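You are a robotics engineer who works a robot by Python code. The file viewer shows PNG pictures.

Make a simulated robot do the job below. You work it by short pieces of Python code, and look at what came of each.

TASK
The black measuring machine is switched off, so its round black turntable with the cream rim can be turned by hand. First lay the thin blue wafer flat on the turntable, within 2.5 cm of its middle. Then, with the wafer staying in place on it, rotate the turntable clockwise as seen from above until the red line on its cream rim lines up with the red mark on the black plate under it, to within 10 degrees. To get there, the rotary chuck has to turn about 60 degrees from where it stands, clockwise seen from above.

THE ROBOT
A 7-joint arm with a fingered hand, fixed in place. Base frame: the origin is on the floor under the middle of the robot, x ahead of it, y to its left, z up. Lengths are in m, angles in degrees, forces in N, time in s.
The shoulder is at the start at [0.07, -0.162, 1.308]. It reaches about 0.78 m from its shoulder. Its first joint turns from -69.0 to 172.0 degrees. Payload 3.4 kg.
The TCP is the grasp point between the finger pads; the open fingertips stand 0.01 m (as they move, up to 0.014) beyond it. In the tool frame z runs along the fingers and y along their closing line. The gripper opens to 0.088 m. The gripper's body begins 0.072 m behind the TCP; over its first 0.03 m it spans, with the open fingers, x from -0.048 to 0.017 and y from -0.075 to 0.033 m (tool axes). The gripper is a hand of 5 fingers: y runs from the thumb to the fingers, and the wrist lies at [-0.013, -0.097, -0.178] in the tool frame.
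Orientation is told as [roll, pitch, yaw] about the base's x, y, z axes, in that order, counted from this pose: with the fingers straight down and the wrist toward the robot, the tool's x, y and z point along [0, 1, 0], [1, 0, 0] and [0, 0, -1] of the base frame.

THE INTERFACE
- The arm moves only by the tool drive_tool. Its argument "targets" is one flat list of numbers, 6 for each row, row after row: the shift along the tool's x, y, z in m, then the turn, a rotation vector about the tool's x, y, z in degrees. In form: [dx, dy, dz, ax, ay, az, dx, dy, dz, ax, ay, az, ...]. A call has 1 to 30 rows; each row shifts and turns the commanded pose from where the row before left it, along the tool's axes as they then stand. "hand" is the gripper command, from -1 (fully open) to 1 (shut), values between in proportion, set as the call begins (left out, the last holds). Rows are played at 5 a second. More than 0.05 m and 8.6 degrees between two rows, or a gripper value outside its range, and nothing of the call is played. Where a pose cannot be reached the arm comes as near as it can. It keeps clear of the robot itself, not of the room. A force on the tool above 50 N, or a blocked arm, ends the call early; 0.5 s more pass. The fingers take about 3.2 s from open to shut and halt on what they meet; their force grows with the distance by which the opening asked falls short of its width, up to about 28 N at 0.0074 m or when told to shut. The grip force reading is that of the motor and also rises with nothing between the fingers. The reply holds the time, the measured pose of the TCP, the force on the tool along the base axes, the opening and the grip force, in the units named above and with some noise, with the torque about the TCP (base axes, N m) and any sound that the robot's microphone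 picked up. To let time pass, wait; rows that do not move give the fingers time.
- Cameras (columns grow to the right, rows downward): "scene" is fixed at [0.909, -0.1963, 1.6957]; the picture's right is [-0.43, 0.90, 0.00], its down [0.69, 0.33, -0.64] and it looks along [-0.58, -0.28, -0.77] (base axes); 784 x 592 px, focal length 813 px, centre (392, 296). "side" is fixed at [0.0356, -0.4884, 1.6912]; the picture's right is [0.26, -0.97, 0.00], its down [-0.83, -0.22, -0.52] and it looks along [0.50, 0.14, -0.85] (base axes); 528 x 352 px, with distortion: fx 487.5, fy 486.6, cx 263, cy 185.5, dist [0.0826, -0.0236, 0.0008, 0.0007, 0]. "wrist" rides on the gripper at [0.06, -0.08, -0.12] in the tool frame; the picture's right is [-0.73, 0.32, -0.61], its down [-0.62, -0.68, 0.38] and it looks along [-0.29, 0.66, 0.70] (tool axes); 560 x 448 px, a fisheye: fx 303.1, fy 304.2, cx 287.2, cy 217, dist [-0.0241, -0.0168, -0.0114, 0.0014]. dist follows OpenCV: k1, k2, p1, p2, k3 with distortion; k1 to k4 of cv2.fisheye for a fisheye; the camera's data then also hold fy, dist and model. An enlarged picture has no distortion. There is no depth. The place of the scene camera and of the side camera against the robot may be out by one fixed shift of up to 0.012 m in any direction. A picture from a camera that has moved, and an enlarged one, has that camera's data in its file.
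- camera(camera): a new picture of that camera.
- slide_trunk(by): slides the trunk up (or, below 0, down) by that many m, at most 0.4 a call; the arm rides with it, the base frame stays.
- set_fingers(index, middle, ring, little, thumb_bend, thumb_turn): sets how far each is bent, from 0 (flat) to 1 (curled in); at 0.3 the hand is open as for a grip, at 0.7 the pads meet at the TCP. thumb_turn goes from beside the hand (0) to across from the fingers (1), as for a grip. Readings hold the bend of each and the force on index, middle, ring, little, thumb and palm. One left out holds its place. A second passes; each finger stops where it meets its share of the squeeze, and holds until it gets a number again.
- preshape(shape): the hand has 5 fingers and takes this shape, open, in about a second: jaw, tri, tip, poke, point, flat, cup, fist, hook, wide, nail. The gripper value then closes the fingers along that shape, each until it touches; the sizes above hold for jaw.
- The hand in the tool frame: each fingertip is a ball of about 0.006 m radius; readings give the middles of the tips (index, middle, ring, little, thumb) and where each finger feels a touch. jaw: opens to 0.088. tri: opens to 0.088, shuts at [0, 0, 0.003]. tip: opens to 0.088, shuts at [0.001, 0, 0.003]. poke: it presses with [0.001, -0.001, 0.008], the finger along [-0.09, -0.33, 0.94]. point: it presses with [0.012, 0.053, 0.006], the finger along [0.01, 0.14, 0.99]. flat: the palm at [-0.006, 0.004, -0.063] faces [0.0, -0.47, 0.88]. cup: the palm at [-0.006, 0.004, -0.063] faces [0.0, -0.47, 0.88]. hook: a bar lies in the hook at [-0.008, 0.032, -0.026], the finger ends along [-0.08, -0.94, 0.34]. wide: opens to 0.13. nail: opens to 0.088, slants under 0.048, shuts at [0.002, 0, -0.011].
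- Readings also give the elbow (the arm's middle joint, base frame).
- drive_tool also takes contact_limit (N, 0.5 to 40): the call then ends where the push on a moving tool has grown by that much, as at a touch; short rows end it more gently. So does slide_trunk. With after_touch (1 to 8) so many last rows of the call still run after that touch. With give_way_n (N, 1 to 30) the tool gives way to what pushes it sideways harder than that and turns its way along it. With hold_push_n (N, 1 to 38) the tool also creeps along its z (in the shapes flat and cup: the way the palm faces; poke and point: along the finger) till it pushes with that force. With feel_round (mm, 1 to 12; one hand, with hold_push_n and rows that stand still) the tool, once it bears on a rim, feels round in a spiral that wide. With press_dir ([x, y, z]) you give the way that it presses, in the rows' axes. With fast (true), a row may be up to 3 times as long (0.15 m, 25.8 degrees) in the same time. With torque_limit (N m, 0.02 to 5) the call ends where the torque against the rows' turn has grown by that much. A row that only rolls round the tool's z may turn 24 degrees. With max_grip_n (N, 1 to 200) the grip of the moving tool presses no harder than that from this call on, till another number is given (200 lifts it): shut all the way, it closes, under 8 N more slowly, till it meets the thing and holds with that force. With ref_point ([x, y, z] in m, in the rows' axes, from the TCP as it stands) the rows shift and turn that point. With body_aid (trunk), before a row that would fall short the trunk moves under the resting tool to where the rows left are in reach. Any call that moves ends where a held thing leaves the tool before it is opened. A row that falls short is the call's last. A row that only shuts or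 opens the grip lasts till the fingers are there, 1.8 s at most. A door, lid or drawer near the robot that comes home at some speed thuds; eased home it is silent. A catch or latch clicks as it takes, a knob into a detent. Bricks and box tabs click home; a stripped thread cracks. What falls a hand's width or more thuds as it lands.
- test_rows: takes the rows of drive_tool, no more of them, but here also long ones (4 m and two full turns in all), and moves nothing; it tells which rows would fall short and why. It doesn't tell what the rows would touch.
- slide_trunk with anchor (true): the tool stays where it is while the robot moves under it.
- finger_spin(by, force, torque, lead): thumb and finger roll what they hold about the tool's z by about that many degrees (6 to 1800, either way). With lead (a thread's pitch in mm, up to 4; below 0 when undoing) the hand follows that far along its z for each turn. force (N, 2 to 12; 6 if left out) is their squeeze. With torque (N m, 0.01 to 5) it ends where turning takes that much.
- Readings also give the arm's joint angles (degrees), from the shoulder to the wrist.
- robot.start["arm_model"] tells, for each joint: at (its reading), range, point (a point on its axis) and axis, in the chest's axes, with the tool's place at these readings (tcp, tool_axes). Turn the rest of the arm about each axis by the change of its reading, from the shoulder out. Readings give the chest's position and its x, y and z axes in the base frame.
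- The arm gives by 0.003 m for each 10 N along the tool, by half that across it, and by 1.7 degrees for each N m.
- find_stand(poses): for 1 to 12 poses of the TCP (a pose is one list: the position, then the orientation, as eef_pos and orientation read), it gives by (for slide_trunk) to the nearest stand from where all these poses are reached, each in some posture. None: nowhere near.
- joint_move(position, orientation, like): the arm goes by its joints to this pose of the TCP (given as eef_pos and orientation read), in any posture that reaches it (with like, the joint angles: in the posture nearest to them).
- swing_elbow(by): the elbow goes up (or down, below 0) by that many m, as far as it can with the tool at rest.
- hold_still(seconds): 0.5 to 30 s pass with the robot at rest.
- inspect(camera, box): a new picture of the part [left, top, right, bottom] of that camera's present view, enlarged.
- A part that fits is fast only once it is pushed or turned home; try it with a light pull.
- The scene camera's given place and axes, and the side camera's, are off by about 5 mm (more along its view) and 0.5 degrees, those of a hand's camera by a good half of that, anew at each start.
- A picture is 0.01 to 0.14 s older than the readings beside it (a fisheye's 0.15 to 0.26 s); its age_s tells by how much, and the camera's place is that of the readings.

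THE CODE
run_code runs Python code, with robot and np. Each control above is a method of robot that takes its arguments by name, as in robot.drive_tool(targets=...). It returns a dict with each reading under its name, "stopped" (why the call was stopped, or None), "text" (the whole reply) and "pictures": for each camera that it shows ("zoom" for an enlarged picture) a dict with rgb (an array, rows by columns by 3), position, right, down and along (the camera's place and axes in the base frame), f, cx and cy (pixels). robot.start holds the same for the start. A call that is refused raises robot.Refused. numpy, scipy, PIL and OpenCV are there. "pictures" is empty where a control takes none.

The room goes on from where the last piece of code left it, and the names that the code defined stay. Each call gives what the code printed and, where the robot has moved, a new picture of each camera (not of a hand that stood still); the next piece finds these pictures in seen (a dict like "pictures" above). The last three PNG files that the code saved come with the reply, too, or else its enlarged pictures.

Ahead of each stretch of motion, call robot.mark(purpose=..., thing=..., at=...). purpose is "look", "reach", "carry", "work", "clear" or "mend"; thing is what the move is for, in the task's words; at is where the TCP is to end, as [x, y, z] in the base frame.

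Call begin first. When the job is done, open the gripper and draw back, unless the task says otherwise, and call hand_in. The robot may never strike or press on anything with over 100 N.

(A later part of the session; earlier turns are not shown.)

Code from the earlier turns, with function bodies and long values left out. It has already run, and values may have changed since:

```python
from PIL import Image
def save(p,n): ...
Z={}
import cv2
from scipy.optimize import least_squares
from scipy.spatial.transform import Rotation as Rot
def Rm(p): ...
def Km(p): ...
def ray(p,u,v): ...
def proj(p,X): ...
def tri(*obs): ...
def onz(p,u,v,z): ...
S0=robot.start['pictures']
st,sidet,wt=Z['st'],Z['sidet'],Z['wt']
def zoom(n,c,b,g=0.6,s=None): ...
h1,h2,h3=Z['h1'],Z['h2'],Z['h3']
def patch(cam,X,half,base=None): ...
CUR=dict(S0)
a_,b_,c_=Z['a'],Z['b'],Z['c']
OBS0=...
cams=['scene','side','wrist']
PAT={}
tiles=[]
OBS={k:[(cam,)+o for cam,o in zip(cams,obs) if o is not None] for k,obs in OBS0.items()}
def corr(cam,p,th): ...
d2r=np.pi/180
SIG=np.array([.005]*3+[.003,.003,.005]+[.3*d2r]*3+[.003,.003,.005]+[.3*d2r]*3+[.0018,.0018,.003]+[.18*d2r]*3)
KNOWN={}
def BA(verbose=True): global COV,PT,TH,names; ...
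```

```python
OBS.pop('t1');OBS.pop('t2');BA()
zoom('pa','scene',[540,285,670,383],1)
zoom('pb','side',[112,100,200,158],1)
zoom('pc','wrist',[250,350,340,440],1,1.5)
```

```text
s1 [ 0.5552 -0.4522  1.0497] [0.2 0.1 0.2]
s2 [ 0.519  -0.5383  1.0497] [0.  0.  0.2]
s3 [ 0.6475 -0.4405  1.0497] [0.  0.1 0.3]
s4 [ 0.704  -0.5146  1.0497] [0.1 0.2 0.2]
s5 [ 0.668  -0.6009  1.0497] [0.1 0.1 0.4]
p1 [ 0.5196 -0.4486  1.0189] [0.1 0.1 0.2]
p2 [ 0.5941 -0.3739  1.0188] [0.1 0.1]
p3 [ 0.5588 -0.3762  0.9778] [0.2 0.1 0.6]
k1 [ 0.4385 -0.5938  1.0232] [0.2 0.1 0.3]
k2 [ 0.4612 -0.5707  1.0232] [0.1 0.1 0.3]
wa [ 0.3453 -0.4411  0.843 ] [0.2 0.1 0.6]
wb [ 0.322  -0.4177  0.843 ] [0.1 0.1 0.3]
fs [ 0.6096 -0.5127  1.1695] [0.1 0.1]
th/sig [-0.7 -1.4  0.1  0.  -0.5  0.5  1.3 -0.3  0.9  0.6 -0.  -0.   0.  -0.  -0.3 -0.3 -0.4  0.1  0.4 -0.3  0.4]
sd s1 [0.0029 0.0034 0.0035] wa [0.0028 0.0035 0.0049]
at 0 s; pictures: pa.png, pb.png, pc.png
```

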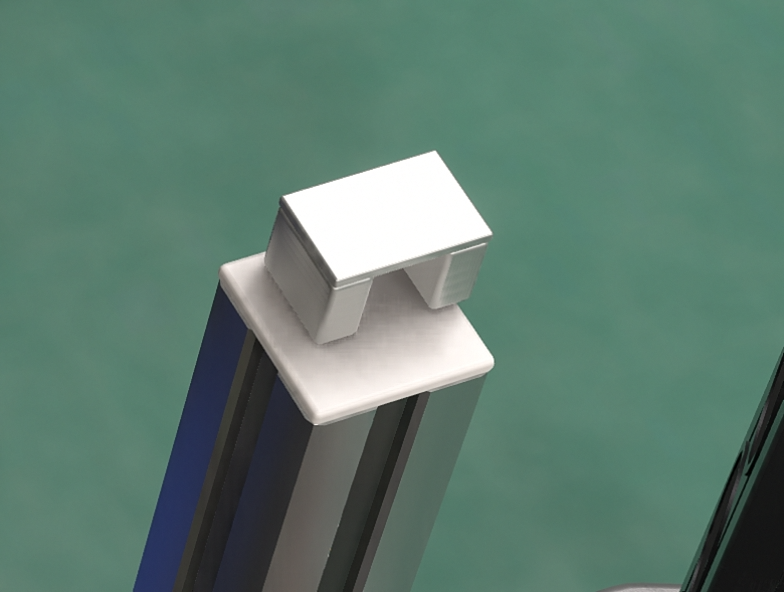

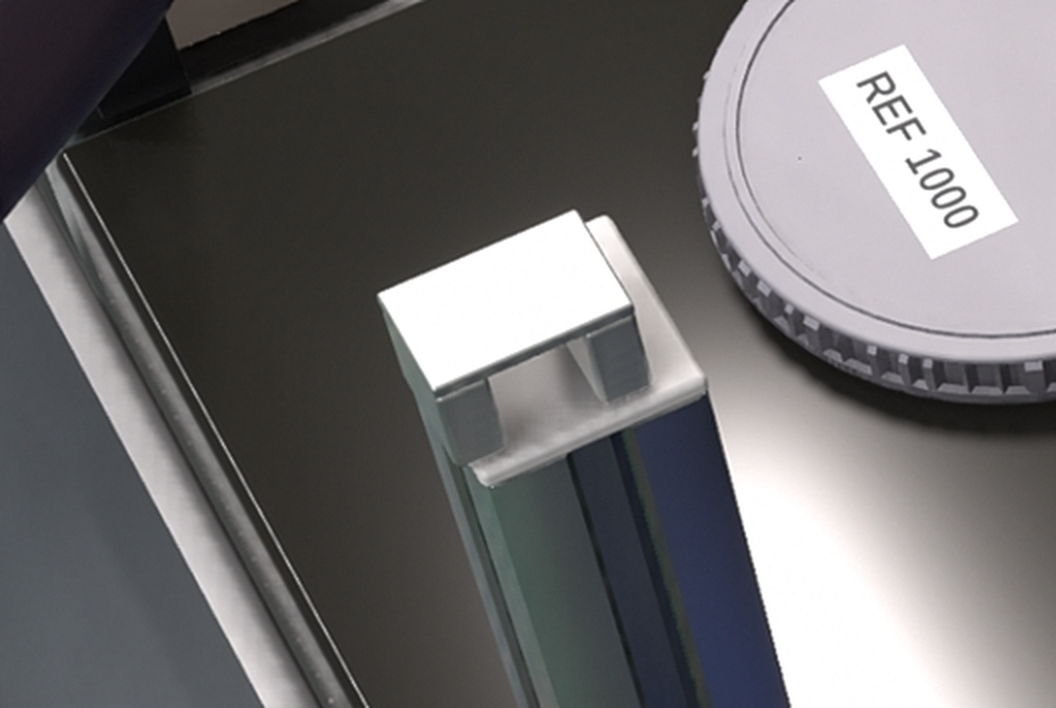

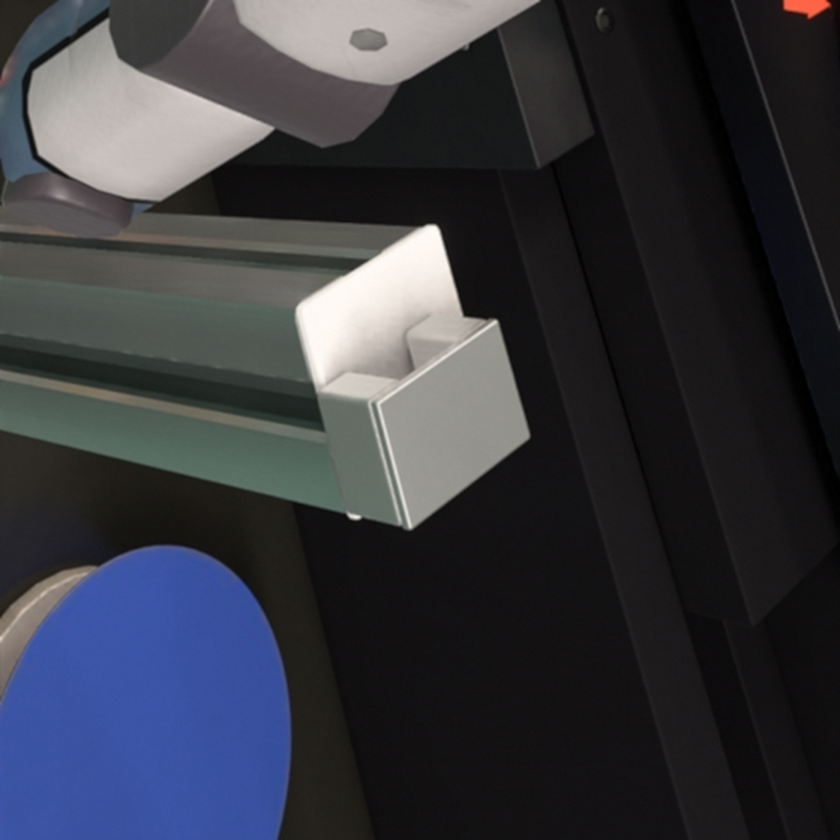

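```python
pa,pb,pc=Z['pa'],Z['pb'],Z['pc']
for k,A,B,Cc in [('tA',(436,151),(436,390),(410,528)),('tB',(282,198),(632,305),(529,436)),('tC',(337,281),(575,210),(497,321)),('tD',(492,234),(379,295),(378,402))]:
    OBS[k]=[('scene',pa)+A,('side',pb,B[0]/2,B[1]/2),('wrist',pc,Cc[0]/1.5,Cc[1]/1.5)]
BA()
def camof(p):
    for c in ('scene','side'):
        if np.allclose(p['position'],S0[c]['position'],atol=1e-3): return c
    return 'wrist'
def cp(p): return corr(camof(p),p,TH)
def T(*obs): return tri(*[(cp(p),u,v) for p,u,v in obs])
def OZ(p,u,v,z): return onz(cp(p),u,v,z)
def blue_edge(p):
    a=np.asarray(p['rgb']).astype(float); m=((a[...,2]>110)&(a[...,2]-a[...,0]>35)).astype(np.uint8)
    cs,_=cv2.findContours(m,cv2.RETR_EXTERNAL,cv2.CHAIN_APPROX_NONE); return max(cs,key=cv2.contourArea)[:,0].astype(float)
def circ(P,fs=0.0003):
    P=np.array(P)[:,:2]; c=P.mean(0)
    s=least_squares(lambda x:np.linalg.norm(P-x[:2],axis=1)-x[2],[c[0],c[1],np.linalg.norm(P-c,axis=1).mean()],loss='cauchy',f_scale=fs); return s.x
zw=PT['wa'][2]
for p in (Z['sw'],Z['sidew'],c_):
    q=cp(p); print('wafer',circ([onz(q,u,v,zw) for u,v in blue_edge(p)[::3]]))
print('tt',circ([PT[k] for k in ['s1','s2','s3','s4','s5']]))
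print('wall top corner',T((b_,124,57),(a_,875/2,541/2),(c_,1101/2,924/2)))
print('wall foot',T((a_,846/2,646/2),(c_,828/2,802/2)))
print('block',T((b_,246,305),(a_,661/2,222/2),(c_,947/2,290/2)),T((b_,275,376),(a_,618/2,160/2)))
print('plate corner',T((b_,75,71),(a_,903/2,355/2),(wt,308/2,688/2)),T((b_,209,420),(a_,666/2,38/2)))
print('lens',T((h1,494,450),(h3,265/2,560/2)),T((wt,556/2,333/2),(h3,263/2,575/2)))
for z in (0.80,0.81,0.82): print(z,'doorpost foot',OZ(S0['scene'],408,234,z),'edge',OZ(S0['scene'],480,350,z),'post foot',OZ(b_,497,441,z))
print('red line',T((sidet,397/2,538/2),(wt,354/2,504/2)))
zoom('l1','wrist',[400,310,480,390],0.6,1.5)
zoom('l2','side',[345,40,433,98],0.5)
zoom('l3','scene',[130,310,260,408],0.5)
```

```text
s1 [ 0.5558 -0.4534  1.0502] [0.1 0.1 0.2]
s2 [ 0.5196 -0.5394  1.0502] [0.  0.1 0.3]
s3 [ 0.6481 -0.4417  1.0503] [0.1 0.2 0.1]
s4 [ 0.7046 -0.5157  1.0502] [0.1 0.1 0.1]
s5 [ 0.6686 -0.6021  1.0502] [0.2 0.2 0.6]
p1 [ 0.5201 -0.4497  1.0195] [0.1 0.1 0.3]
p2 [ 0.5946 -0.375   1.0195] [0. 0.]
p3 [ 0.5593 -0.3772  0.9785] [0.2 0.1 0.8]
k1 [ 0.4391 -0.595   1.0237] [0.2 0.1 0.3]
k2 [ 0.4618 -0.5718  1.0237] [0.1 0.1 0.4]
wa [ 0.3457 -0.4419  0.8436] [0.2 0.1 0.6]
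wb [ 0.3224 -0.4185  0.8436] [0.1 0.1 0.3]
fs [ 0.6102 -0.514   1.1701] [0.1 0.1]
tA [ 0.4048 -0.2284  1.1347] [0.1 0.1 0.1]
tB [ 0.4229 -0.2463  1.1346] [0.1 0.1 0.3]
tC [ 0.4346 -0.2346  1.1348] [0.1 0.1 0.2]
tD [ 0.4164 -0.2166  1.1347] [0.  0.1 0.3]
th/sig [-0.5 -1.8  0.4 -0.1 -0.6  0.6  1.2 -0.   0.7  0.6 -0.2 -0.  -0.1 -0.2 -0.1 -0.4 -0.4  0.1  0.4  0.2  0.1]
sd s1 [0.0028 0.0033 0.0035] wa [0.0027 0.0034 0.0048]
wafer [ 0.3674 -0.3967  0.0499]
wafer [ 0.3674 -0.3961  0.0499]
wafer [ 0.3673 -0.3956  0.0494]
tt [ 0.6121 -0.5277  0.0933]
wall top corner (array([ 0.376 , -0.517 ,  0.9522]), array([0.0003, 0.0003, 0.0004]))
wall foot (array([ 0.3763, -0.5172,  0.8037]), array([0.0006, 0.0006]))
block (array([ 0.5155, -0.3708,  0.9738]), array([0.0007, 0.0008, 0.0003])) (array([ 0.5479, -0.3388,  0.9759]), array([0., 0.]))
plate corner (array([ 0.4436, -0.5098,  1.0176]), array([0.0002, 0.0007, 0.0008])) (array([ 0.603 , -0.3505,  1.0174]), array([0.0002, 0.0002]))
lens (array([ 0.6076, -0.5428,  1.1191]), array([0.0007, 0.0007])) (array([ 0.6077, -0.544 ,  1.1146]), array([0.0002, 0.0002]))
0.8 doorpost foot [ 0.0942 -0.5674  0.8   ] edge [ 0.2541 -0.3853  0.8   ] post foot [ 0.4427 -0.2286  0.8   ]
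0.81 doorpost foot [ 0.1033 -0.5634  0.81  ] edge [ 0.2613 -0.3833  0.81  ] post foot [ 0.4478 -0.2283  0.81  ]
0.82 doorpost foot [ 0.1123 -0.5593  0.82  ] edge [ 0.2686 -0.3813  0.82  ] post foot [ 0.453  -0.2281  0.82  ]
red line (array([ 0.5138, -0.5041,  1.0392]), array([0., 0.]))
at 0 s; pictures: l1.png, l2.png, l3.png
```

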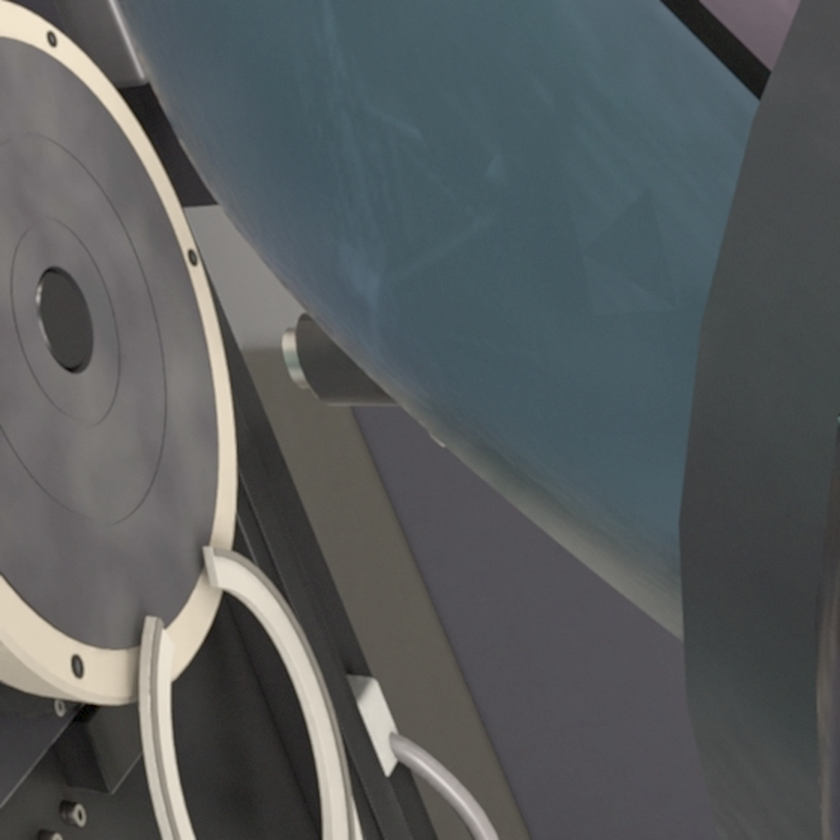

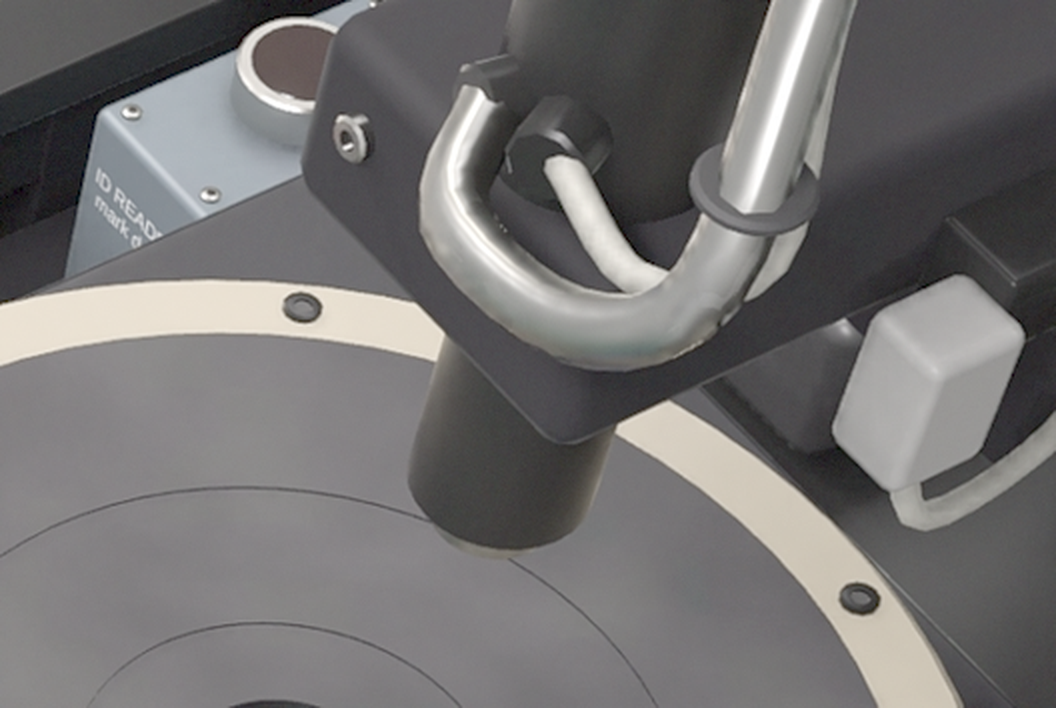

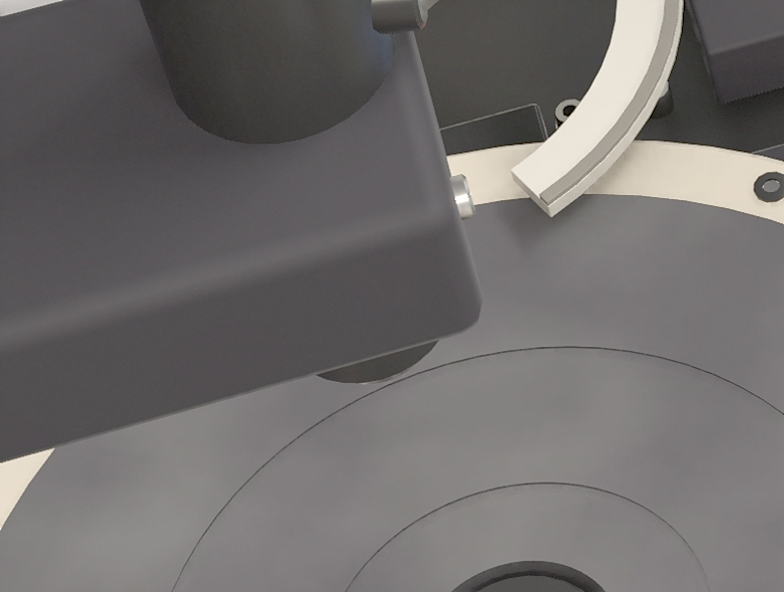

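```python
l1,l2,l3=Z['l1'],Z['l2'],Z['l3']
def ttc():
    c=circ([PT[k] for k in ['s1','s2','s3','s4','s5']]); return np.array([c[0],c[1],PT['s1'][2]])
C=ttc()
def circ3(pts,z0):
    rs=[ray(cp(p),u,v) for p,u,v in pts]
    def P(z): return np.array([(o+d*(z-o[2])/d[2])[:2] for o,d in rs])
    c=P(z0).mean(0)
    s=least_squares(lambda x:np.linalg.norm(P(x[2])-x[:2],axis=1)-x[3],[c[0],c[1],z0,np.linalg.norm(P(z0)-c,axis=1).mean()]); return s.x,np.std(s.fun)
pts=[(l2,u/2,v/2) for u,v in [(409,485),(420,512),(450,538),(495,549),(545,543),(575,527),(588,505)]]+[(l3,u,v) for u,v in [(315,374),(345,382),(380,380),(410,368),(438,342)]]+[(l1,u/1.5,v/1.5) for u,v in [(303,315),(296,335),(299,365),(310,392),(326,405)]]
x,e=circ3(pts,1.115); print('lens rel',x[:3]-C,x[3],e)
pts=[(st,u,v) for u,v in [(558,233),(520,130),(420,81),(108,300),(150,405),(290,461),(450,410),(540,305)]]+[(sidet,u/2,v/2) for u,v in [(265,300),(330,170),(500,114),(720,210),(785,340),(560,514),(380,468)]]
x,e=circ3(pts,1.05); print('black top rel',x[:3]-C,x[3],e)
print('fork tip1 inner',T((l3,512,167),(sidet,643/2,490/2))[0]-C,'outer',T((l3,549,205),(sidet,616/2,474/2),(l1,145/1.5,617/1.5))[0]-C)
print('fork tip2',T((sidet,721/2,419/2),(l1,204/1.5,547/1.5))[0]-C)
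print('br corner b+',T((l3,478,325),(l2,303/2,178/2))[0]-C); zb=T((l3,478,325),(l2,303/2,178/2))[0][2]
print('br corner b-',OZ(l2,562/2,444/2,zb)-C)
for nm,X in [('arrow',T((st,612,339),(sidet,194/2,362/2),(wt,230/2,270/2))[0]),('arrowtail',T((st,663,342),(sidet,136/2,366/2),(wt,199/2,265/2))[0]),('line',T((sidet,397/2,538/2),(wt,354/2,504/2))[0])]+[(k,PT[k]) for k in ['s1','s2','s3','s4','s5']]:
    d=X-C; print(nm,d,np.hypot(*d[:2]),np.degrees(np.arctan2(d[1],d[0])))
# pipe: match centre lines
ps=np.array([(515,303),(532,290),(545,265),(545,220),(535,170),(518,140),(500,125)],float)
pd=np.array([(482,95),(455,160),(455,220),(500,280),(580,325),(650,330),(710,290),(750,200),(815,0)],float)/2
pdd=np.concatenate([np.linspace(pd[i],pd[i+1],20) for i in range(len(pd)-1)])
for u,v in ps:
    rr=[T((h1,u,v),(l2,a,b)) for a,b in pdd]; e=np.array([r[1][0] for r in rr])
    idx=[i for i in range(len(e)) if e[i]<=e[max(0,i-1)] and e[i]<=e[min(len(e)-1,i+1)] and e[i]<0.002]
    print((u,v),[(i,rr[i][0]-C,round(e[i],4)) for i in idx])
R0=np.array([[0,1,0],[1,0,0],[0,0,-1.]])
def RO(o): return Rot.from_euler('xyz',o,degrees=True).as_matrix()@R0
def OR(R): return Rot.from_matrix(R@R0.T).as_euler('xyz',degrees=True)
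for yaw in (-100,-110,-120,-130):
    for th in (20,28,35):
        d=np.array([np.cos((yaw-90)*d2r),np.sin((yaw-90)*d2r),0])
        r=robot.find_stand(poses=[list(C+0.015*d+[0,0,0.008])+[th,0,yaw]]); print(yaw,th,r['text'][:200])
```

```text
lens rel [-0.0059 -0.0155  0.0708] 0.011765394996341733 0.0004277100773082196
black top rel [-0.0008 -0.0003  0.0003] 0.0868844080125998 0.0012804558617560925
fork tip1 inner [-0.0733 -0.0482  0.0076] outer [-0.0695 -0.0388  0.0056]
fork tip2 [-0.0382 -0.0689  0.0057]
br corner b+ [0.0065 0.0181 0.104 ]
br corner b- [-0.0304 -0.0197  0.104 ]
arrow [-0.0283  0.1051 -0.0305] 0.10882633108785772 105.0560752309203
arrowtail [-0.0355  0.1243 -0.0312] 0.12930961726865753 105.92507285467195
line [-0.0983  0.0237 -0.0111] 0.101098342782169 166.4645095633006
s1 [-0.0563  0.0744  0.    ] 0.09329736564315581 127.12878230890786
s2 [-0.0925 -0.0117  0.    ] 0.09324562341615537 -172.7833999188911
s3 [0.036  0.0861 0.    ] 0.09328833318432143 67.3148384849154
s4 [0.0925 0.012  0.    ] 0.09323167262059052 7.396819114817213
s5 [ 0.0564 -0.0743 -0.    ] 0.09331103664552072 -52.78966406307707
(np.float64(515.0), np.float64(303.0)) [(7, array([-0.0178,  0.0008,  0.1403]), np.float64(0.0001)), (20, array([-0.0201,  0.0002,  0.1367]), np.float64(0.0015)), (59, array([-0.027 , -0.0078,  0.1254]), np.float64(0.0007)), (64, array([-0.0275, -0.0093,  0.1244]), np.float64(0.0001))]
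(np.float64(532.0), np.float64(290.0)) [(19, array([-0.0248,  0.002 ,  0.1398]), np.float64(0.0003)), (27, array([-0.0261,  0.0011,  0.1378]), np.float64(0.0)), (46, array([-0.0294, -0.0021,  0.1326]), np.float64(0.0)), (60, array([-0.0318, -0.0059,  0.1287]), np.float64(0.0011))]
(np.float64(545.0), np.float64(265.0)) [(19, array([-0.0316,  0.0029,  0.1456]), np.float64(0.0009)), (39, array([-0.035 ,  0.0005,  0.1403]), np.float64(0.0001)), (40, array([-0.035 ,  0.0005,  0.1403]), np.float64(0.0001)), (60, array([-0.0386, -0.0049,  0.1347]), np.float64(0.0017))]
(np.float64(545.0), np.float64(220.0)) [(8, array([-0.0388,  0.0018,  0.1586]), np.float64(0.0)), (20, array([-0.0409,  0.0013,  0.1555]), np.float64(0.0014)), (59, array([-0.048 , -0.0063,  0.1451]), np.float64(0.0006)), (63, array([-0.0484, -0.0074,  0.1444]), np.float64(0.0001))]
(np.float64(535.0), np.float64(170.0)) [(79, array([-0.0599, -0.016 ,  0.1523]), np.float64(0.0012)), (86, array([-0.06  , -0.0175,  0.152 ]), np.float64(0.0))]
(np.float64(518.0), np.float64(140.0)) [(99, array([-0.0645, -0.0237,  0.1582]), np.float64(0.0018)), (109, array([-0.0634, -0.0247,  0.1596]), np.float64(0.0)), (120, array([-0.0623, -0.0258,  0.1612]), np.float64(0.0019))]
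(np.float64(500.0), np.float64(125.0)) [(119, array([-0.0631, -0.0286,  0.1643]), np.float64(0.0016)), (129, array([-0.0607, -0.028 ,  0.1676]), np.float64(0.0)), (140, array([-0.0581, -0.0274,  0.1712]), np.float64(0.0017))]
-100 20 by: -0.1
-100 28 by: -0.1
-100 35 by: -0.1
-110 20 by: None
-110 28 by: -0.1
-110 35 by: -0.1
-120 20 by: None
-120 28 by: None
-120 35 by: -0.1
-130 20 by: None
-130 28 by: None
-130 35 by: None
at 0 s; pictures: scene, wrist, side
```

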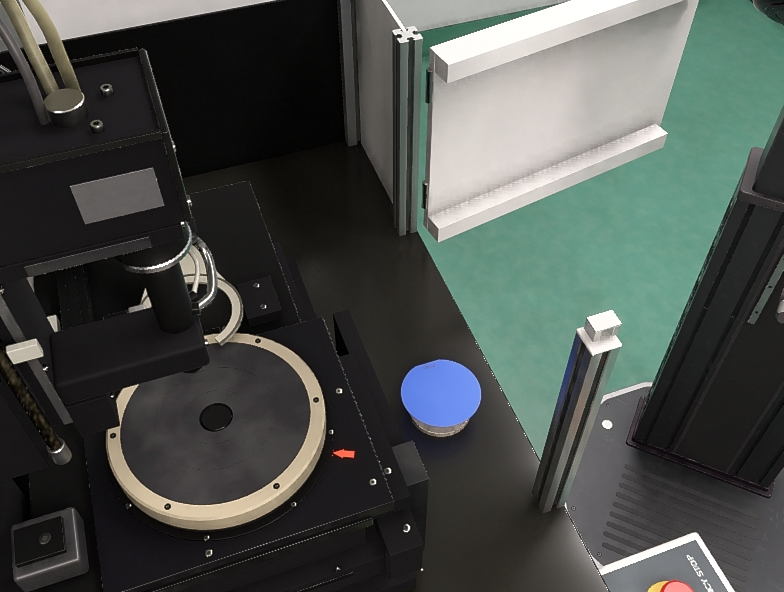

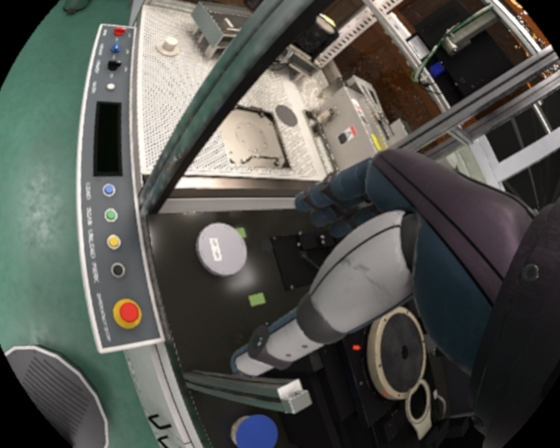

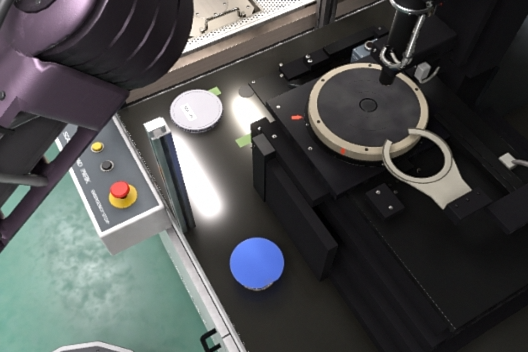

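```python
LAST=robot.start
def pose(r=None):
    r=r or LAST; return np.array(r['eef_pos'],float),RO(r['orientation'])
def rows_from(P0,Rr,seq):
    rows=[];p,R=P0,Rr
    for q,Q in seq:
        rows+=list(R.T@(q-p))+list(Rot.from_matrix(R.T@Q).as_rotvec(degrees=True)); p,R=q,Q
    return [float(x) for x in rows]
def bez(ctrl,s):
    c=np.array(ctrl,float)
    while len(c)>1: c=c[:-1]*(1-s)+c[1:]*s
    return c[0]
def ease(t): return 0.5*(3*t*t-2*t**3)+0.5*(0.5-0.5*np.cos(np.pi*t))
def path(ctrl,octrl,n):
    ss=np.linspace(0,1,300); P=np.array([bez(ctrl,s) for s in ss]); O=np.array([bez(octrl,s) for s in ss])
    L=np.r_[0,np.cumsum(np.hypot(np.linalg.norm(np.diff(P,axis=0),axis=1),0.004*np.linalg.norm(np.diff(O,axis=0),axis=1)))]
    out=[]
    for i in range(1,n+1):
        s=np.interp(ease(i/n)*L[-1],L,ss); out.append((bez(ctrl,s),RO(bez(octrl,s))))
    return out
def rowmax(rows):
    a=np.reshape(rows,(-1,6)); return np.linalg.norm(a[:,:3],axis=1).max(),np.linalg.norm(a[:,3:],axis=1).max()
HS=[((0,-0.066,-0.005),.01),((0.006,0.066,-0.005),.01),((-0.03,0.089,-0.03),.012),((-0.014,0.01,-0.07),.04),((-0.014,-0.04,-0.09),.04),((0,-0.05,-0.045),.018),((0.06,-0.08,-0.12),.04),((-0.013,-0.07,-0.14),.05),((-0.013,-0.097,-0.178),.06)]
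A_=np.array([.7071,-.7071,0]);B_=np.array([.7071,.7071,0]);Z_=np.array([0,0,1.]);M_=np.stack([A_,B_,Z_])
def boxd(X,o,lo,hi):
    q=M_@(X-o); return np.linalg.norm(np.maximum(np.maximum(np.array(lo)-q,q-np.array(hi)),0))
BOX={'post':(np.array([.4197,-.2315,0]),(-.017,-.012,.8),(.017,.024,1.137)),
     'wall':(np.array([.376,-.517,0]),(-.005,0,.8),(.03,.26,.978)),
     'plate':(np.array([.4436,-.5098,0]),(0,0,.8),(.26,.227,1.02))}
def clear(seq):
    return {k:round(min(boxd(p+R@np.array(c),*b)-r for p,R in seq for c,r in HS),3) for k,b in BOX.items()}
W=np.array([0.3674,-0.3962,0.8436])
p0,Rr=pose()
tgt=W+[0,0,0.165]
seq=path([p0,[0.40,-0.30,1.28],[W[0],W[1]-0.01,1.25],tgt],[LAST['orientation'],[8,0,-40],[15,0,-72],[15,0,-75]],20)
rows=rows_from(p0,Rr,seq); print(rowmax(rows),clear(seq)); print(robot.test_rows(targets=rows)['text'])
print(clear([(W+[0,0,h],RO([15,0,-75])) for h in np.linspace(0,.17,10)]))
print(robot.find_stand(poses=[list(W)+[15,0,-75],list(C+[-0.012,0.009,0.008])+[26,0,-105]])['text'])
```

```text
(np.float64(0.03695794226891787), np.float64(7.596628781419881)) {'post': np.float64(0.038), 'wall': np.float64(0.036), 'plate': np.float64(0.065)}
would fall short: row 9, 10, 11, 12, 13, 14, 15, 16 (row 9: joint 3, 6 at its end (1 is at the shoulder); short by 0.005 m and 1.0 degrees; another posture of the arm reaches the last pose; with body_aid the robot looks for a place from which the rows are in reach)
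fingertips at the last pose, as now bent (base frame): [[0.384, -0.441, 1.011], [0.371, -0.446, 1.006], [0.357, -0.45, 1.005], [0.341, -0.452, 1.017], [0.353, -0.347, 1.01]]
{'post': np.float64(0.038), 'wall': np.float64(0.016), 'plate': np.float64(0.065)}
by: -0.1
at 0 s; pictures: scene, wrist, side
```

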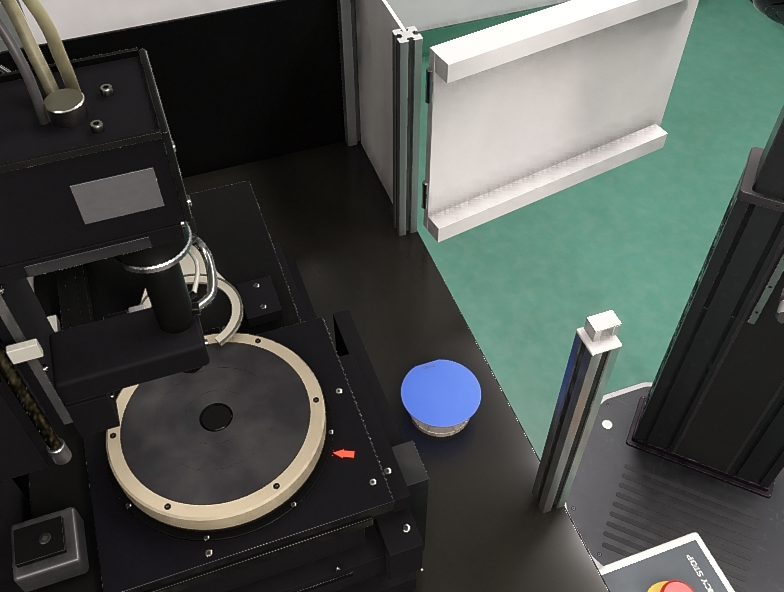

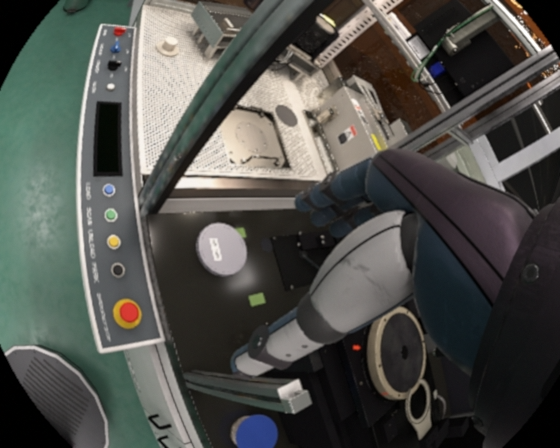

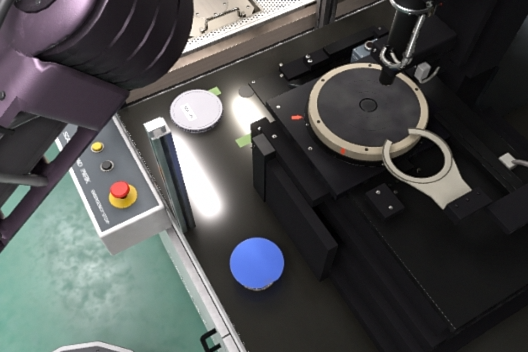

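```python
AM=robot.start['arm_model']; at=np.array(AM['at']); RNG=np.array(AM['range']); JP=np.array(AM['point']); JA=np.array(AM['axis']); JA/=np.linalg.norm(JA,axis=1)[:,None]
def FK(q,chest):
    R=np.eye(3);t=np.zeros(3);pts=[]
    for i in range(7):
        pts.append(R@JP[i]+t+chest)
        Ri=cv2.Rodrigues(JA[i]*(q[i]-at[i])*d2r)[0]; t=t+R@(JP[i]-Ri@JP[i]); R=R@Ri
    return R@np.array(AM['tcp'])+t+chest,R@np.array(AM['tool_axes']).T,np.array(pts)
def IK(p,R,q0,chest,w=0.0002):
    def f(q):
        a,b,_=FK(q,chest); m=np.maximum(0,np.abs(q-RNG.mean(1))-(RNG[:,1]-RNG[:,0])/2+8)
        return np.r_[(a-p)*10,cv2.Rodrigues(b@R.T)[0].ravel()*2,(q-q0)*w,m*0.0008]
    s=least_squares(f,np.clip(q0,RNG[:,0]+.01,RNG[:,1]-.01),bounds=(RNG[:,0],RNG[:,1])); return s.x,np.linalg.norm(s.fun[:6])/10
ch=np.array(LAST['chest position']); q0=np.array(LAST['joint angles'])
def follow(seq,q,ch,show=2):
    for i,(p,R) in enumerate(seq):
        q,e=IK(p,R,q,ch)
        if i%show==0 or i==len(seq)-1: print(i,np.round(p,3),np.round(OR(R)),np.round(q),round(e,4),'elbow',np.round(FK(q,ch)[2][3],2))
    return q
for name,ctrl,oc in [('A',[p0,[0.42,-0.28,1.22],[W[0]+0.01,W[1]-0.01,1.20],tgt],[LAST['orientation'],[4,0,-20],[9,0,-45],[15,0,-75]]),
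                     ('B',[p0,[0.44,-0.28,1.22],[W[0]+0.02,W[1]-0.01,1.20],tgt],[LAST['orientation'],[4,0,-18],[9,0,-40],[15,0,-72]])]:
    seq=path(ctrl,oc,20); rows=rows_from(p0,Rr,seq); print(name,rowmax(rows),clear(seq)); print(robot.test_rows(targets=rows)['text'])
q=follow(seq,q0,ch,4)
ch2=ch-[0,0,.1]
q=follow([(W,RO([15,0,-72]))],q,ch2)
seq2=path([W,W+[0,0,.2],W+[0,-0.01,.31],C+[-0.10,0.05,0.04]],[[15,0,-72],[15,0,-72],[15,0,-75],[20,0,-100]],16)+path([C+[-0.10,0.05,0.04],C+[-0.012,0.009,0.008]],[[20,0,-100],[26,0,-105]],5)
print(clear(seq2));q=follow(seq2,q,ch2)
```

```text
A (np.float64(0.035081980688988275), np.float64(6.731219746938163)) {'post': np.float64(0.038), 'wall': np.float64(0.036), 'plate': np.float64(0.063)}
would fall short: row 10, 11, 12, 13, 14, 15 (row 10: joint 3, 6 at its end (1 is at the shoulder); short by 0.012 m and 2.0 degrees; another posture of the arm reaches the last pose; with body_aid the robot looks for a place from which the rows are in reach)
fingertips at the last pose, as now bent (base frame): [[0.384, -0.441, 1.01], [0.371, -0.446, 1.006], [0.358, -0.45, 1.005], [0.341, -0.452, 1.017], [0.353, -0.347, 1.01]]
B (np.float64(0.03541724046479187), np.float64(6.506376588340437)) {'post': np.float64(0.041), 'wall': np.float64(0.035), 'plate': np.float64(0.062)}
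would fall short: row 11, 12, 13, 14 (row 11: joint 3, 6 at its end (1 is at the shoulder); short by 0.023 m and 4.0 degrees; another posture of the arm reaches the last pose; with body_aid the robot looks for a place from which the rows are in reach)
fingertips at the last pose, as now bent (base frame): [[0.386, -0.441, 1.01], [0.374, -0.446, 1.006], [0.36, -0.45, 1.005], [0.344, -0.454, 1.017], [0.351, -0.348, 1.01]]
0 [ 0.45  -0.089  1.266] [ 0.  0. -0.] [ 137.   40. -117.  125.   85.  -69.   84.] 0.0 elbow [ 0.25 -0.34  1.49]
4 [ 0.444 -0.161  1.249] [ 2. -0. -8.] [ 139.   53. -122.  129.   81.  -71.   83.] 0.0 elbow [ 0.22 -0.39  1.45]
8 [ 0.421 -0.286  1.209] [  5.   0. -25.] [ 151.   76. -140.  133.   71.  -76.   82.] 0.0 elbow [ 0.13 -0.46  1.38]
12 [ 0.388 -0.378  1.126] [ 11.   0. -49.] [ 97.  96. -99. 134.  51. -79.  95.] 0.0 elbow [ 0.07 -0.47  1.3 ]
16 [ 0.37  -0.397  1.035] [ 14.   0. -68.] [  80.   92. -106.  131.   32.  -76.  127.] 0.0 elbow [ 0.08 -0.47  1.3 ]
19 [ 0.367 -0.396  1.009] [ 15.   0. -72.] [  77.   89. -109.  130.   28.  -77.  136.] 0.0 elbow [ 0.1  -0.47  1.29]
0 [ 0.367 -0.396  0.844] [ 15.   0. -72.] [  69.   82. -114.  121.   19.  -71.  146.] 0.0 elbow [ 0.13 -0.46  1.17]
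{'post': np.float64(0.041), 'wall': np.float64(0.011), 'plate': np.float64(0.033)}
0 [ 0.367 -0.396  0.848] [ 15.   0. -72.] [  69.   82. -114.  122.   20.  -71.  146.] 0.0 elbow [ 0.13 -0.46  1.18]
2 [ 0.367 -0.396  0.88 ] [ 15.   0. -72.] [  73.   86. -111.  126.   24.  -74.  140.] 0.0 elbow [ 0.11 -0.47  1.19]
4 [ 0.368 -0.397  0.938] [ 15.   0. -72.] [  79.   92. -104.  132.   33.  -80.  131.] 0.0 elbow [ 0.09 -0.47  1.2 ]
6 [ 0.373 -0.402  1.011] [ 15.   0. -74.] [ 14. 101. -29. 135.  48. -80. 130.] 0.0 elbow [ 0.08 -0.47  1.26]
8 [ 0.394 -0.416  1.083] [ 16.   0. -78.] [  2. 116. -10. 128.  65. -73. 131.] 0.0 elbow [ 0.09 -0.44  1.34]
10 [ 0.443 -0.443  1.108] [ 18.   0. -88.] [-14. 122.   3. 114.  72. -73. 132.] 0.0 elbow [ 0.14 -0.42  1.36]
12 [ 0.486 -0.464  1.1  ] [ 19.   0. -95.] [-29. 126.  12. 100.  76. -71. 135.] 0.0 elbow [ 0.18 -0.41  1.36]
14 [ 0.509 -0.476  1.092] [ 20.   0. -99.] [-37. 129.  15.  92.  78. -69. 137.] 0.0 elbow [ 0.21 -0.4   1.35]
16 [ 0.521 -0.482  1.087] [  21.    0. -100.] [-40. 131.  16.  88.  79. -68. 137.] 0.0 elbow [ 0.22 -0.39  1.35]
18 [ 0.569 -0.504  1.069] [  24.    0. -103.] [-53. 135.  21.  71.  83. -62. 135.] 0.0 elbow [ 0.27 -0.37  1.32]
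20 [ 0.6   -0.519  1.058] [  26.    0. -105.] [-62. 140.  20.  58.  90. -57. 132.] 0.0 elbow [ 0.3  -0.35  1.3 ]
at 0 s; pictures: scene, wrist, side
```

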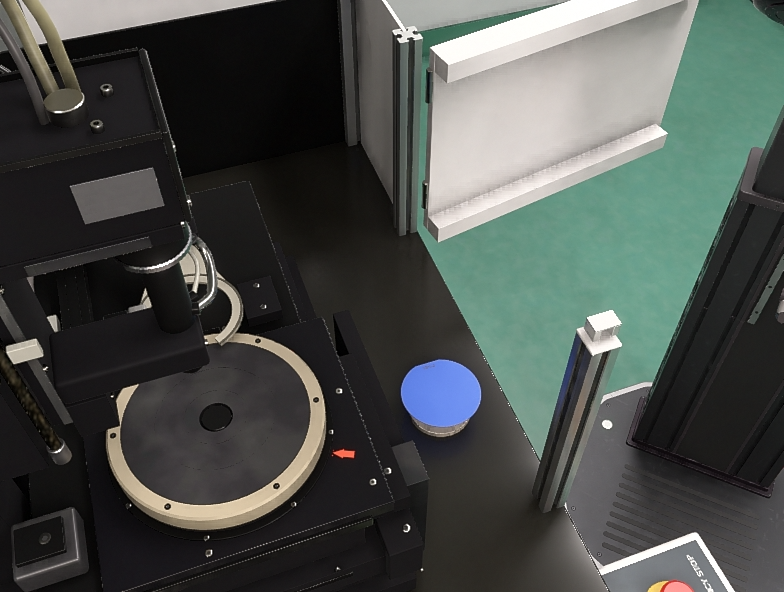

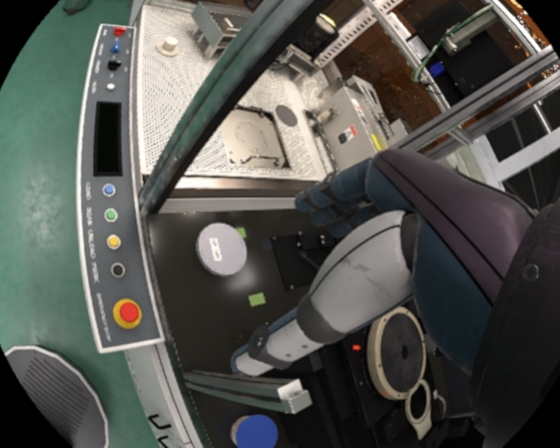

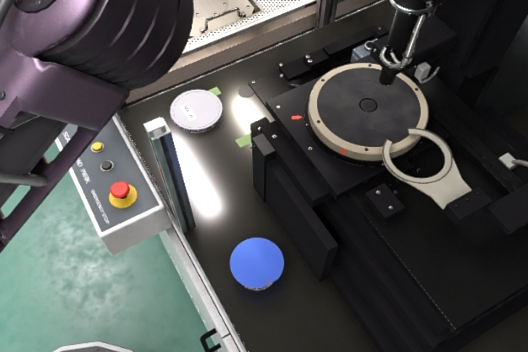

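```python
def IKbest(p,R,chest,q0=np.array([120,60,-120,110,60,-60,110.])):
    lo=RNG[:,0].copy();hi=RNG[:,1].copy();hi[1]=92
    def f(q):
        a,b,_=FK(q,chest); m=np.maximum(0,25-np.minimum(q-lo,hi-q))
        return np.r_[(a-p)*10,cv2.Rodrigues(b@R.T)[0].ravel()*2,m**2*0.00001]
    s=least_squares(f,q0,bounds=(lo,hi)); return s.x,np.linalg.norm(s.fun[:6])/10
def rep(tag,p,o,dz):
    c=ch+[0,0,dz]; q,e=IKbest(p,RO(o),c); J=FK(q,c)[2]; print(tag,np.round(p,3),o,dz,np.round(q),round(e,4),'elb',np.round(J[3],2),'d',round(np.linalg.norm(J[5]-J[1]),3))
for dz in (0,-0.1):
    for yaw in (-95,-100,-105,-110): rep('place',C+[-0.012,0.009,0.008],[26,0,yaw],dz)
for dz in (0,-0.1):
    for yaw in (-20,-45,-60,-75):
        for h in (0,0.17): rep('pick',W+[0,0,h],[15,0,yaw],dz)
for yaw in (-30,-50,-70):
    rep('mid',np.array([0.40,-0.40,1.09]),[15,0,yaw],0); rep('mid',np.array([0.48,-0.45,1.10]),[15,0,yaw-20],0)
```

```text
place [ 0.6   -0.519  1.058] [26, 0, -95] 0 [  92.   54. -118.   59.   57.  -58.  129.] 0.0 elb [ 0.27 -0.4   1.3 ] d 0.525
place [ 0.6   -0.519  1.058] [26, 0, -100] 0 [  89.   52. -112.   56.   55.  -64.  130.] 0.0 elb [ 0.28 -0.39  1.29] d 0.53
place [ 0.6   -0.519  1.058] [26, 0, -105] 0 [  90.   49. -116.   53.   59.  -66.  134.] 0.0 elb [ 0.29 -0.38  1.3 ] d 0.536
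place [ 0.6   -0.519  1.058] [26, 0, -110] 0 [  90.   46. -119.   49.   63.  -67.  137.] 0.0 elb [ 0.3  -0.37  1.3 ] d 0.543
place [ 0.6   -0.519  1.058] [26, 0, -95] -0.1 [ 106.   56. -120.   63.   61.  -68.  120.] 0.0 elb [ 0.26 -0.4   1.25] d 0.516
place [ 0.6   -0.519  1.058] [26, 0, -100] -0.1 [ 107.   53. -124.   61.   64.  -70.  125.] 0.0 elb [ 0.27 -0.39  1.26] d 0.521
place [ 0.6   -0.519  1.058] [26, 0, -105] -0.1 [ 110.   49. -132.   58.   70.  -70.  129.] 0.0 elb [ 0.28 -0.38  1.27] d 0.527
place [ 0.6   -0.519  1.058] [26, 0, -110] -0.1 [ 109.   46. -133.   54.   73.  -72.  132.] 0.0 elb [ 0.29 -0.37  1.27] d 0.534
pick [ 0.367 -0.396  0.844] [15, 0, -20] 0 [  54.   77. -117.   93.  -35.  -20.  155.] 0.0 elb [ 0.14 -0.46  1.24] d 0.434
pick [ 0.367 -0.396  1.014] [15, 0, -20] 0 [ 60.  92. -90. 114.  49. -36.  70.] 0.0429 elb [ 0.09 -0.47  1.3 ] d 0.36
pick [ 0.367 -0.396  0.844] [15, 0, -45] 0 [  44.   75. -104.  101.   -8.  -42.  146.] 0.0 elb [ 0.14 -0.45  1.23] d 0.408
pick [ 0.367 -0.396  1.014] [15, 0, -45] 0 [ 57.  92. -90. 126.  26. -58. 112.] 0.0243 elb [ 0.08 -0.47  1.3 ] d 0.311
pick [ 0.367 -0.396  0.844] [15, 0, -60] 0 [ 32.  73. -87. 103.   2. -55. 145.] 0.0 elb [ 0.13 -0.45  1.21] d 0.4
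pick [ 0.367 -0.396  1.014] [15, 0, -60] 0 [ 57.  92. -90. 129.  26. -68. 126.] 0.0067 elb [ 0.08 -0.47  1.3 ] d 0.298
pick [ 0.367 -0.396  0.844] [15, 0, -75] 0 [  45.   69. -102.  104.   11.  -66.  157.] 0.0 elb [ 0.16 -0.44  1.21] d 0.399
pick [ 0.367 -0.396  1.014] [15, 0, -75] 0 [  99.   88. -130.  130.   30.  -79.  138.] 0.0 elb [ 0.1  -0.47  1.3 ] d 0.295
pick [ 0.367 -0.396  0.844] [15, 0, -20] -0.1 [ 43.  92. -90. 110.  13. -19. 103.] 0.0031 elb [ 0.08 -0.47  1.2 ] d 0.375
pick [ 0.367 -0.396  1.014] [15, 0, -20] -0.1 [ 88.  92. -90. 116.  73. -65.  53.] 0.0636 elb [ 0.09 -0.47  1.21] d 0.352
pick [ 0.367 -0.396  0.844] [15, 0, -45] -0.1 [  79.   90. -126.  119.    9.  -46.  126.] 0.0 elb [ 0.09 -0.47  1.19] d 0.342
pick [ 0.367 -0.396  1.014] [15, 0, -45] -0.1 [ 85.  92. -90. 131.  51. -80.  95.] 0.0457 elb [ 0.09 -0.47  1.21] d 0.293
pick [ 0.367 -0.396  0.844] [15, 0, -60] -0.1 [  84.   85. -131.  121.   13.  -60.  140.] 0.0 elb [ 0.12 -0.47  1.19] d 0.333
pick [ 0.367 -0.396  1.014] [15, 0, -60] -0.1 [ 65.  92. -74. 131.  47. -81. 110.] 0.0335 elb [ 0.09 -0.47  1.21] d 0.291
pick [ 0.367 -0.396  0.844] [15, 0, -75] -0.1 [  84.   79. -130.  121.   21.  -72.  152.] 0.0 elb [ 0.15 -0.46  1.18] d 0.332
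pick [ 0.367 -0.396  1.014] [15, 0, -75] -0.1 [ 50.  92. -61. 129.  46. -81. 122.] 0.0394 elb [ 0.09 -0.47  1.21] d 0.298
mid [ 0.4  -0.4   1.09] [15, 0, -30] 0 [ 80.  92. -90. 118.  58. -58.  72.] 0.0362 elb [ 0.09 -0.47  1.31] d 0.345
mid [ 0.48 -0.45  1.1 ] [15, 0, -50] 0 [ 119.   85. -129.  104.   54.  -57.   87.] 0.0 elb [ 0.12 -0.47  1.32] d 0.396
mid [ 0.4  -0.4   1.09] [15, 0, -50] 0 [ 78.  92. -90. 126.  45. -71. 100.] 0.0191 elb [ 0.09 -0.47  1.31] d 0.312
mid [ 0.48 -0.45  1.1 ] [15, 0, -70] 0 [ 119.   79. -132.  106.   51.  -70.  113.] 0.0 elb [ 0.15 -0.46  1.33] d 0.391
mid [ 0.4  -0.4   1.09] [15, 0, -70] 0 [  7.  92. -20. 129.  43. -81. 122.] 0.0015 elb [ 0.1  -0.47  1.31] d 0.299
mid [ 0.48 -0.45  1.1 ] [15, 0, -90] 0 [ 121.   69. -139.  103.   57.  -79.  134.] 0.0 elb [ 0.19 -0.44  1.36] d 0.403
at 0 s; pictures: none, as the robot has not moved
```

```python
def tst(seq,start=None):
    p,R=start or pose(); return robot.test_rows(targets=rows_from(p,R,seq))['text'].split('\n')[0]
PL=C+[-0.012,0.009,0.008]
for yw in (-60,-68,-75):
  for xx,pit in ((0.44,-20),(0.48,-10),(0.48,-25)):
    tg=W+[0,0,0.07]
    cA=[p0,[xx+.02,-0.26,1.24],[xx,-0.42,1.15],[W[0],W[1],1.05],tg]; oA=[LAST['orientation'],[4,pit,-20],[10,pit,-55],[15,pit/3,yw],[15,0,yw]]
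    sA=path(cA,oA,14)
    cB=[W,W+[0,0,.17],W+[0.04,-0.02,.27],C+[-0.10,0.05,0.04]];oB=[[15,0,yw],[15,0,yw],[15,0,yw-3],[20,0,-95]]
    sB=path(cB,oB,12)
    full=sA+[(W,RO([15,0,yw]))]+sB+[(PL,RO([26,0,-105]))]
    print(yw,xx,pit,clear(path(cA,oA,50)),clear(path(cB,oB,40)),tst(full))
```

```text
-60 0.44 -20 {'post': np.float64(0.038), 'wall': np.float64(-0.003), 'plate': np.float64(0.045)} {'post': np.float64(0.047), 'wall': np.float64(-0.009), 'plate': np.float64(0.033)} would fall short: row 8, 9 (row 8: joint 3, 6 at its end (1 is at the shoulder); short by 0.038 m and 7.0 degrees; another posture of the arm reaches the last pose; with body_aid the robot looks for a place from which the rows are in reach)
-60 0.48 -10 {'post': np.float64(0.034), 'wall': np.float64(-0.005), 'plate': np.float64(0.037)} {'post': np.float64(0.047), 'wall': np.float64(-0.009), 'plate': np.float64(0.033)} every row is in reach
-60 0.48 -25 {'post': np.float64(0.026), 'wall': np.float64(-0.004), 'plate': np.float64(0.041)} {'post': np.float64(0.047), 'wall': np.float64(-0.009), 'plate': np.float64(0.033)} every row is in reach
-68 0.44 -20 {'post': np.float64(0.029), 'wall': np.float64(0.005), 'plate': np.float64(0.053)} {'post': np.float64(0.04), 'wall': np.float64(-0.0), 'plate': np.float64(0.036)} would fall short: row 7, 8, 9, 10 (row 7: joint 3, 6 at its end (1 is at the shoulder); short by 0.019 m and 3.0 degrees; another posture of the arm reaches the last pose; with body_aid the robot looks for a place from which the rows are in reach)
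-68 0.48 -10 {'post': np.float64(0.027), 'wall': np.float64(0.004), 'plate': np.float64(0.046)} {'post': np.float64(0.04), 'wall': np.float64(-0.0), 'plate': np.float64(0.036)} every row is in reach
-68 0.48 -25 {'post': np.float64(0.019), 'wall': np.float64(0.005), 'plate': np.float64(0.048)} {'post': np.float64(0.04), 'wall': np.float64(-0.0), 'plate': np.float64(0.036)} would fall short: row 8, 9 (row 8: joint 3, 6 at its end (1 is at the shoulder); short by 0.029 m and 5.0 degrees; another posture of the arm reaches the last pose; with body_aid the robot looks for a place from which the rows are in reach)
-75 0.44 -20 {'post': np.float64(0.022), 'wall': np.float64(0.014), 'plate': np.float64(0.055)} {'post': np.float64(0.036), 'wall': np.float64(0.007), 'plate': np.float64(0.038)} would fall short: row 7, 8, 9, 10, 11 (row 7: joint 3, 6 at its end (1 is at the shoulder); short by 0.028 m and 5.0 degrees; another posture of the arm reaches the last pose; with body_aid the robot looks for a place from which the rows are in reach)
-75 0.48 -10 {'post': np.float64(0.022), 'wall': np.float64(0.011), 'plate': np.float64(0.048)} {'post': np.float64(0.036), 'wall': np.float64(0.007), 'plate': np.float64(0.038)} every row is in reach
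-75 0.48 -25 {'post': np.float64(0.013), 'wall': np.float64(0.012), 'plate': np.float64(0.05)} {'post': np.float64(0.036), 'wall': np.float64(0.007), 'plate': np.float64(0.038)} would fall short: row 8, 9, 10 (row 8: joint 3, 6 at its end (1 is at the shoulder); short by 0.057 m and 11.0 degrees; another posture of the arm reaches the last pose; with body_aid the robot looks for a place from which the rows are in reach)
at 0 s; pictures: scene, wrist, side
```

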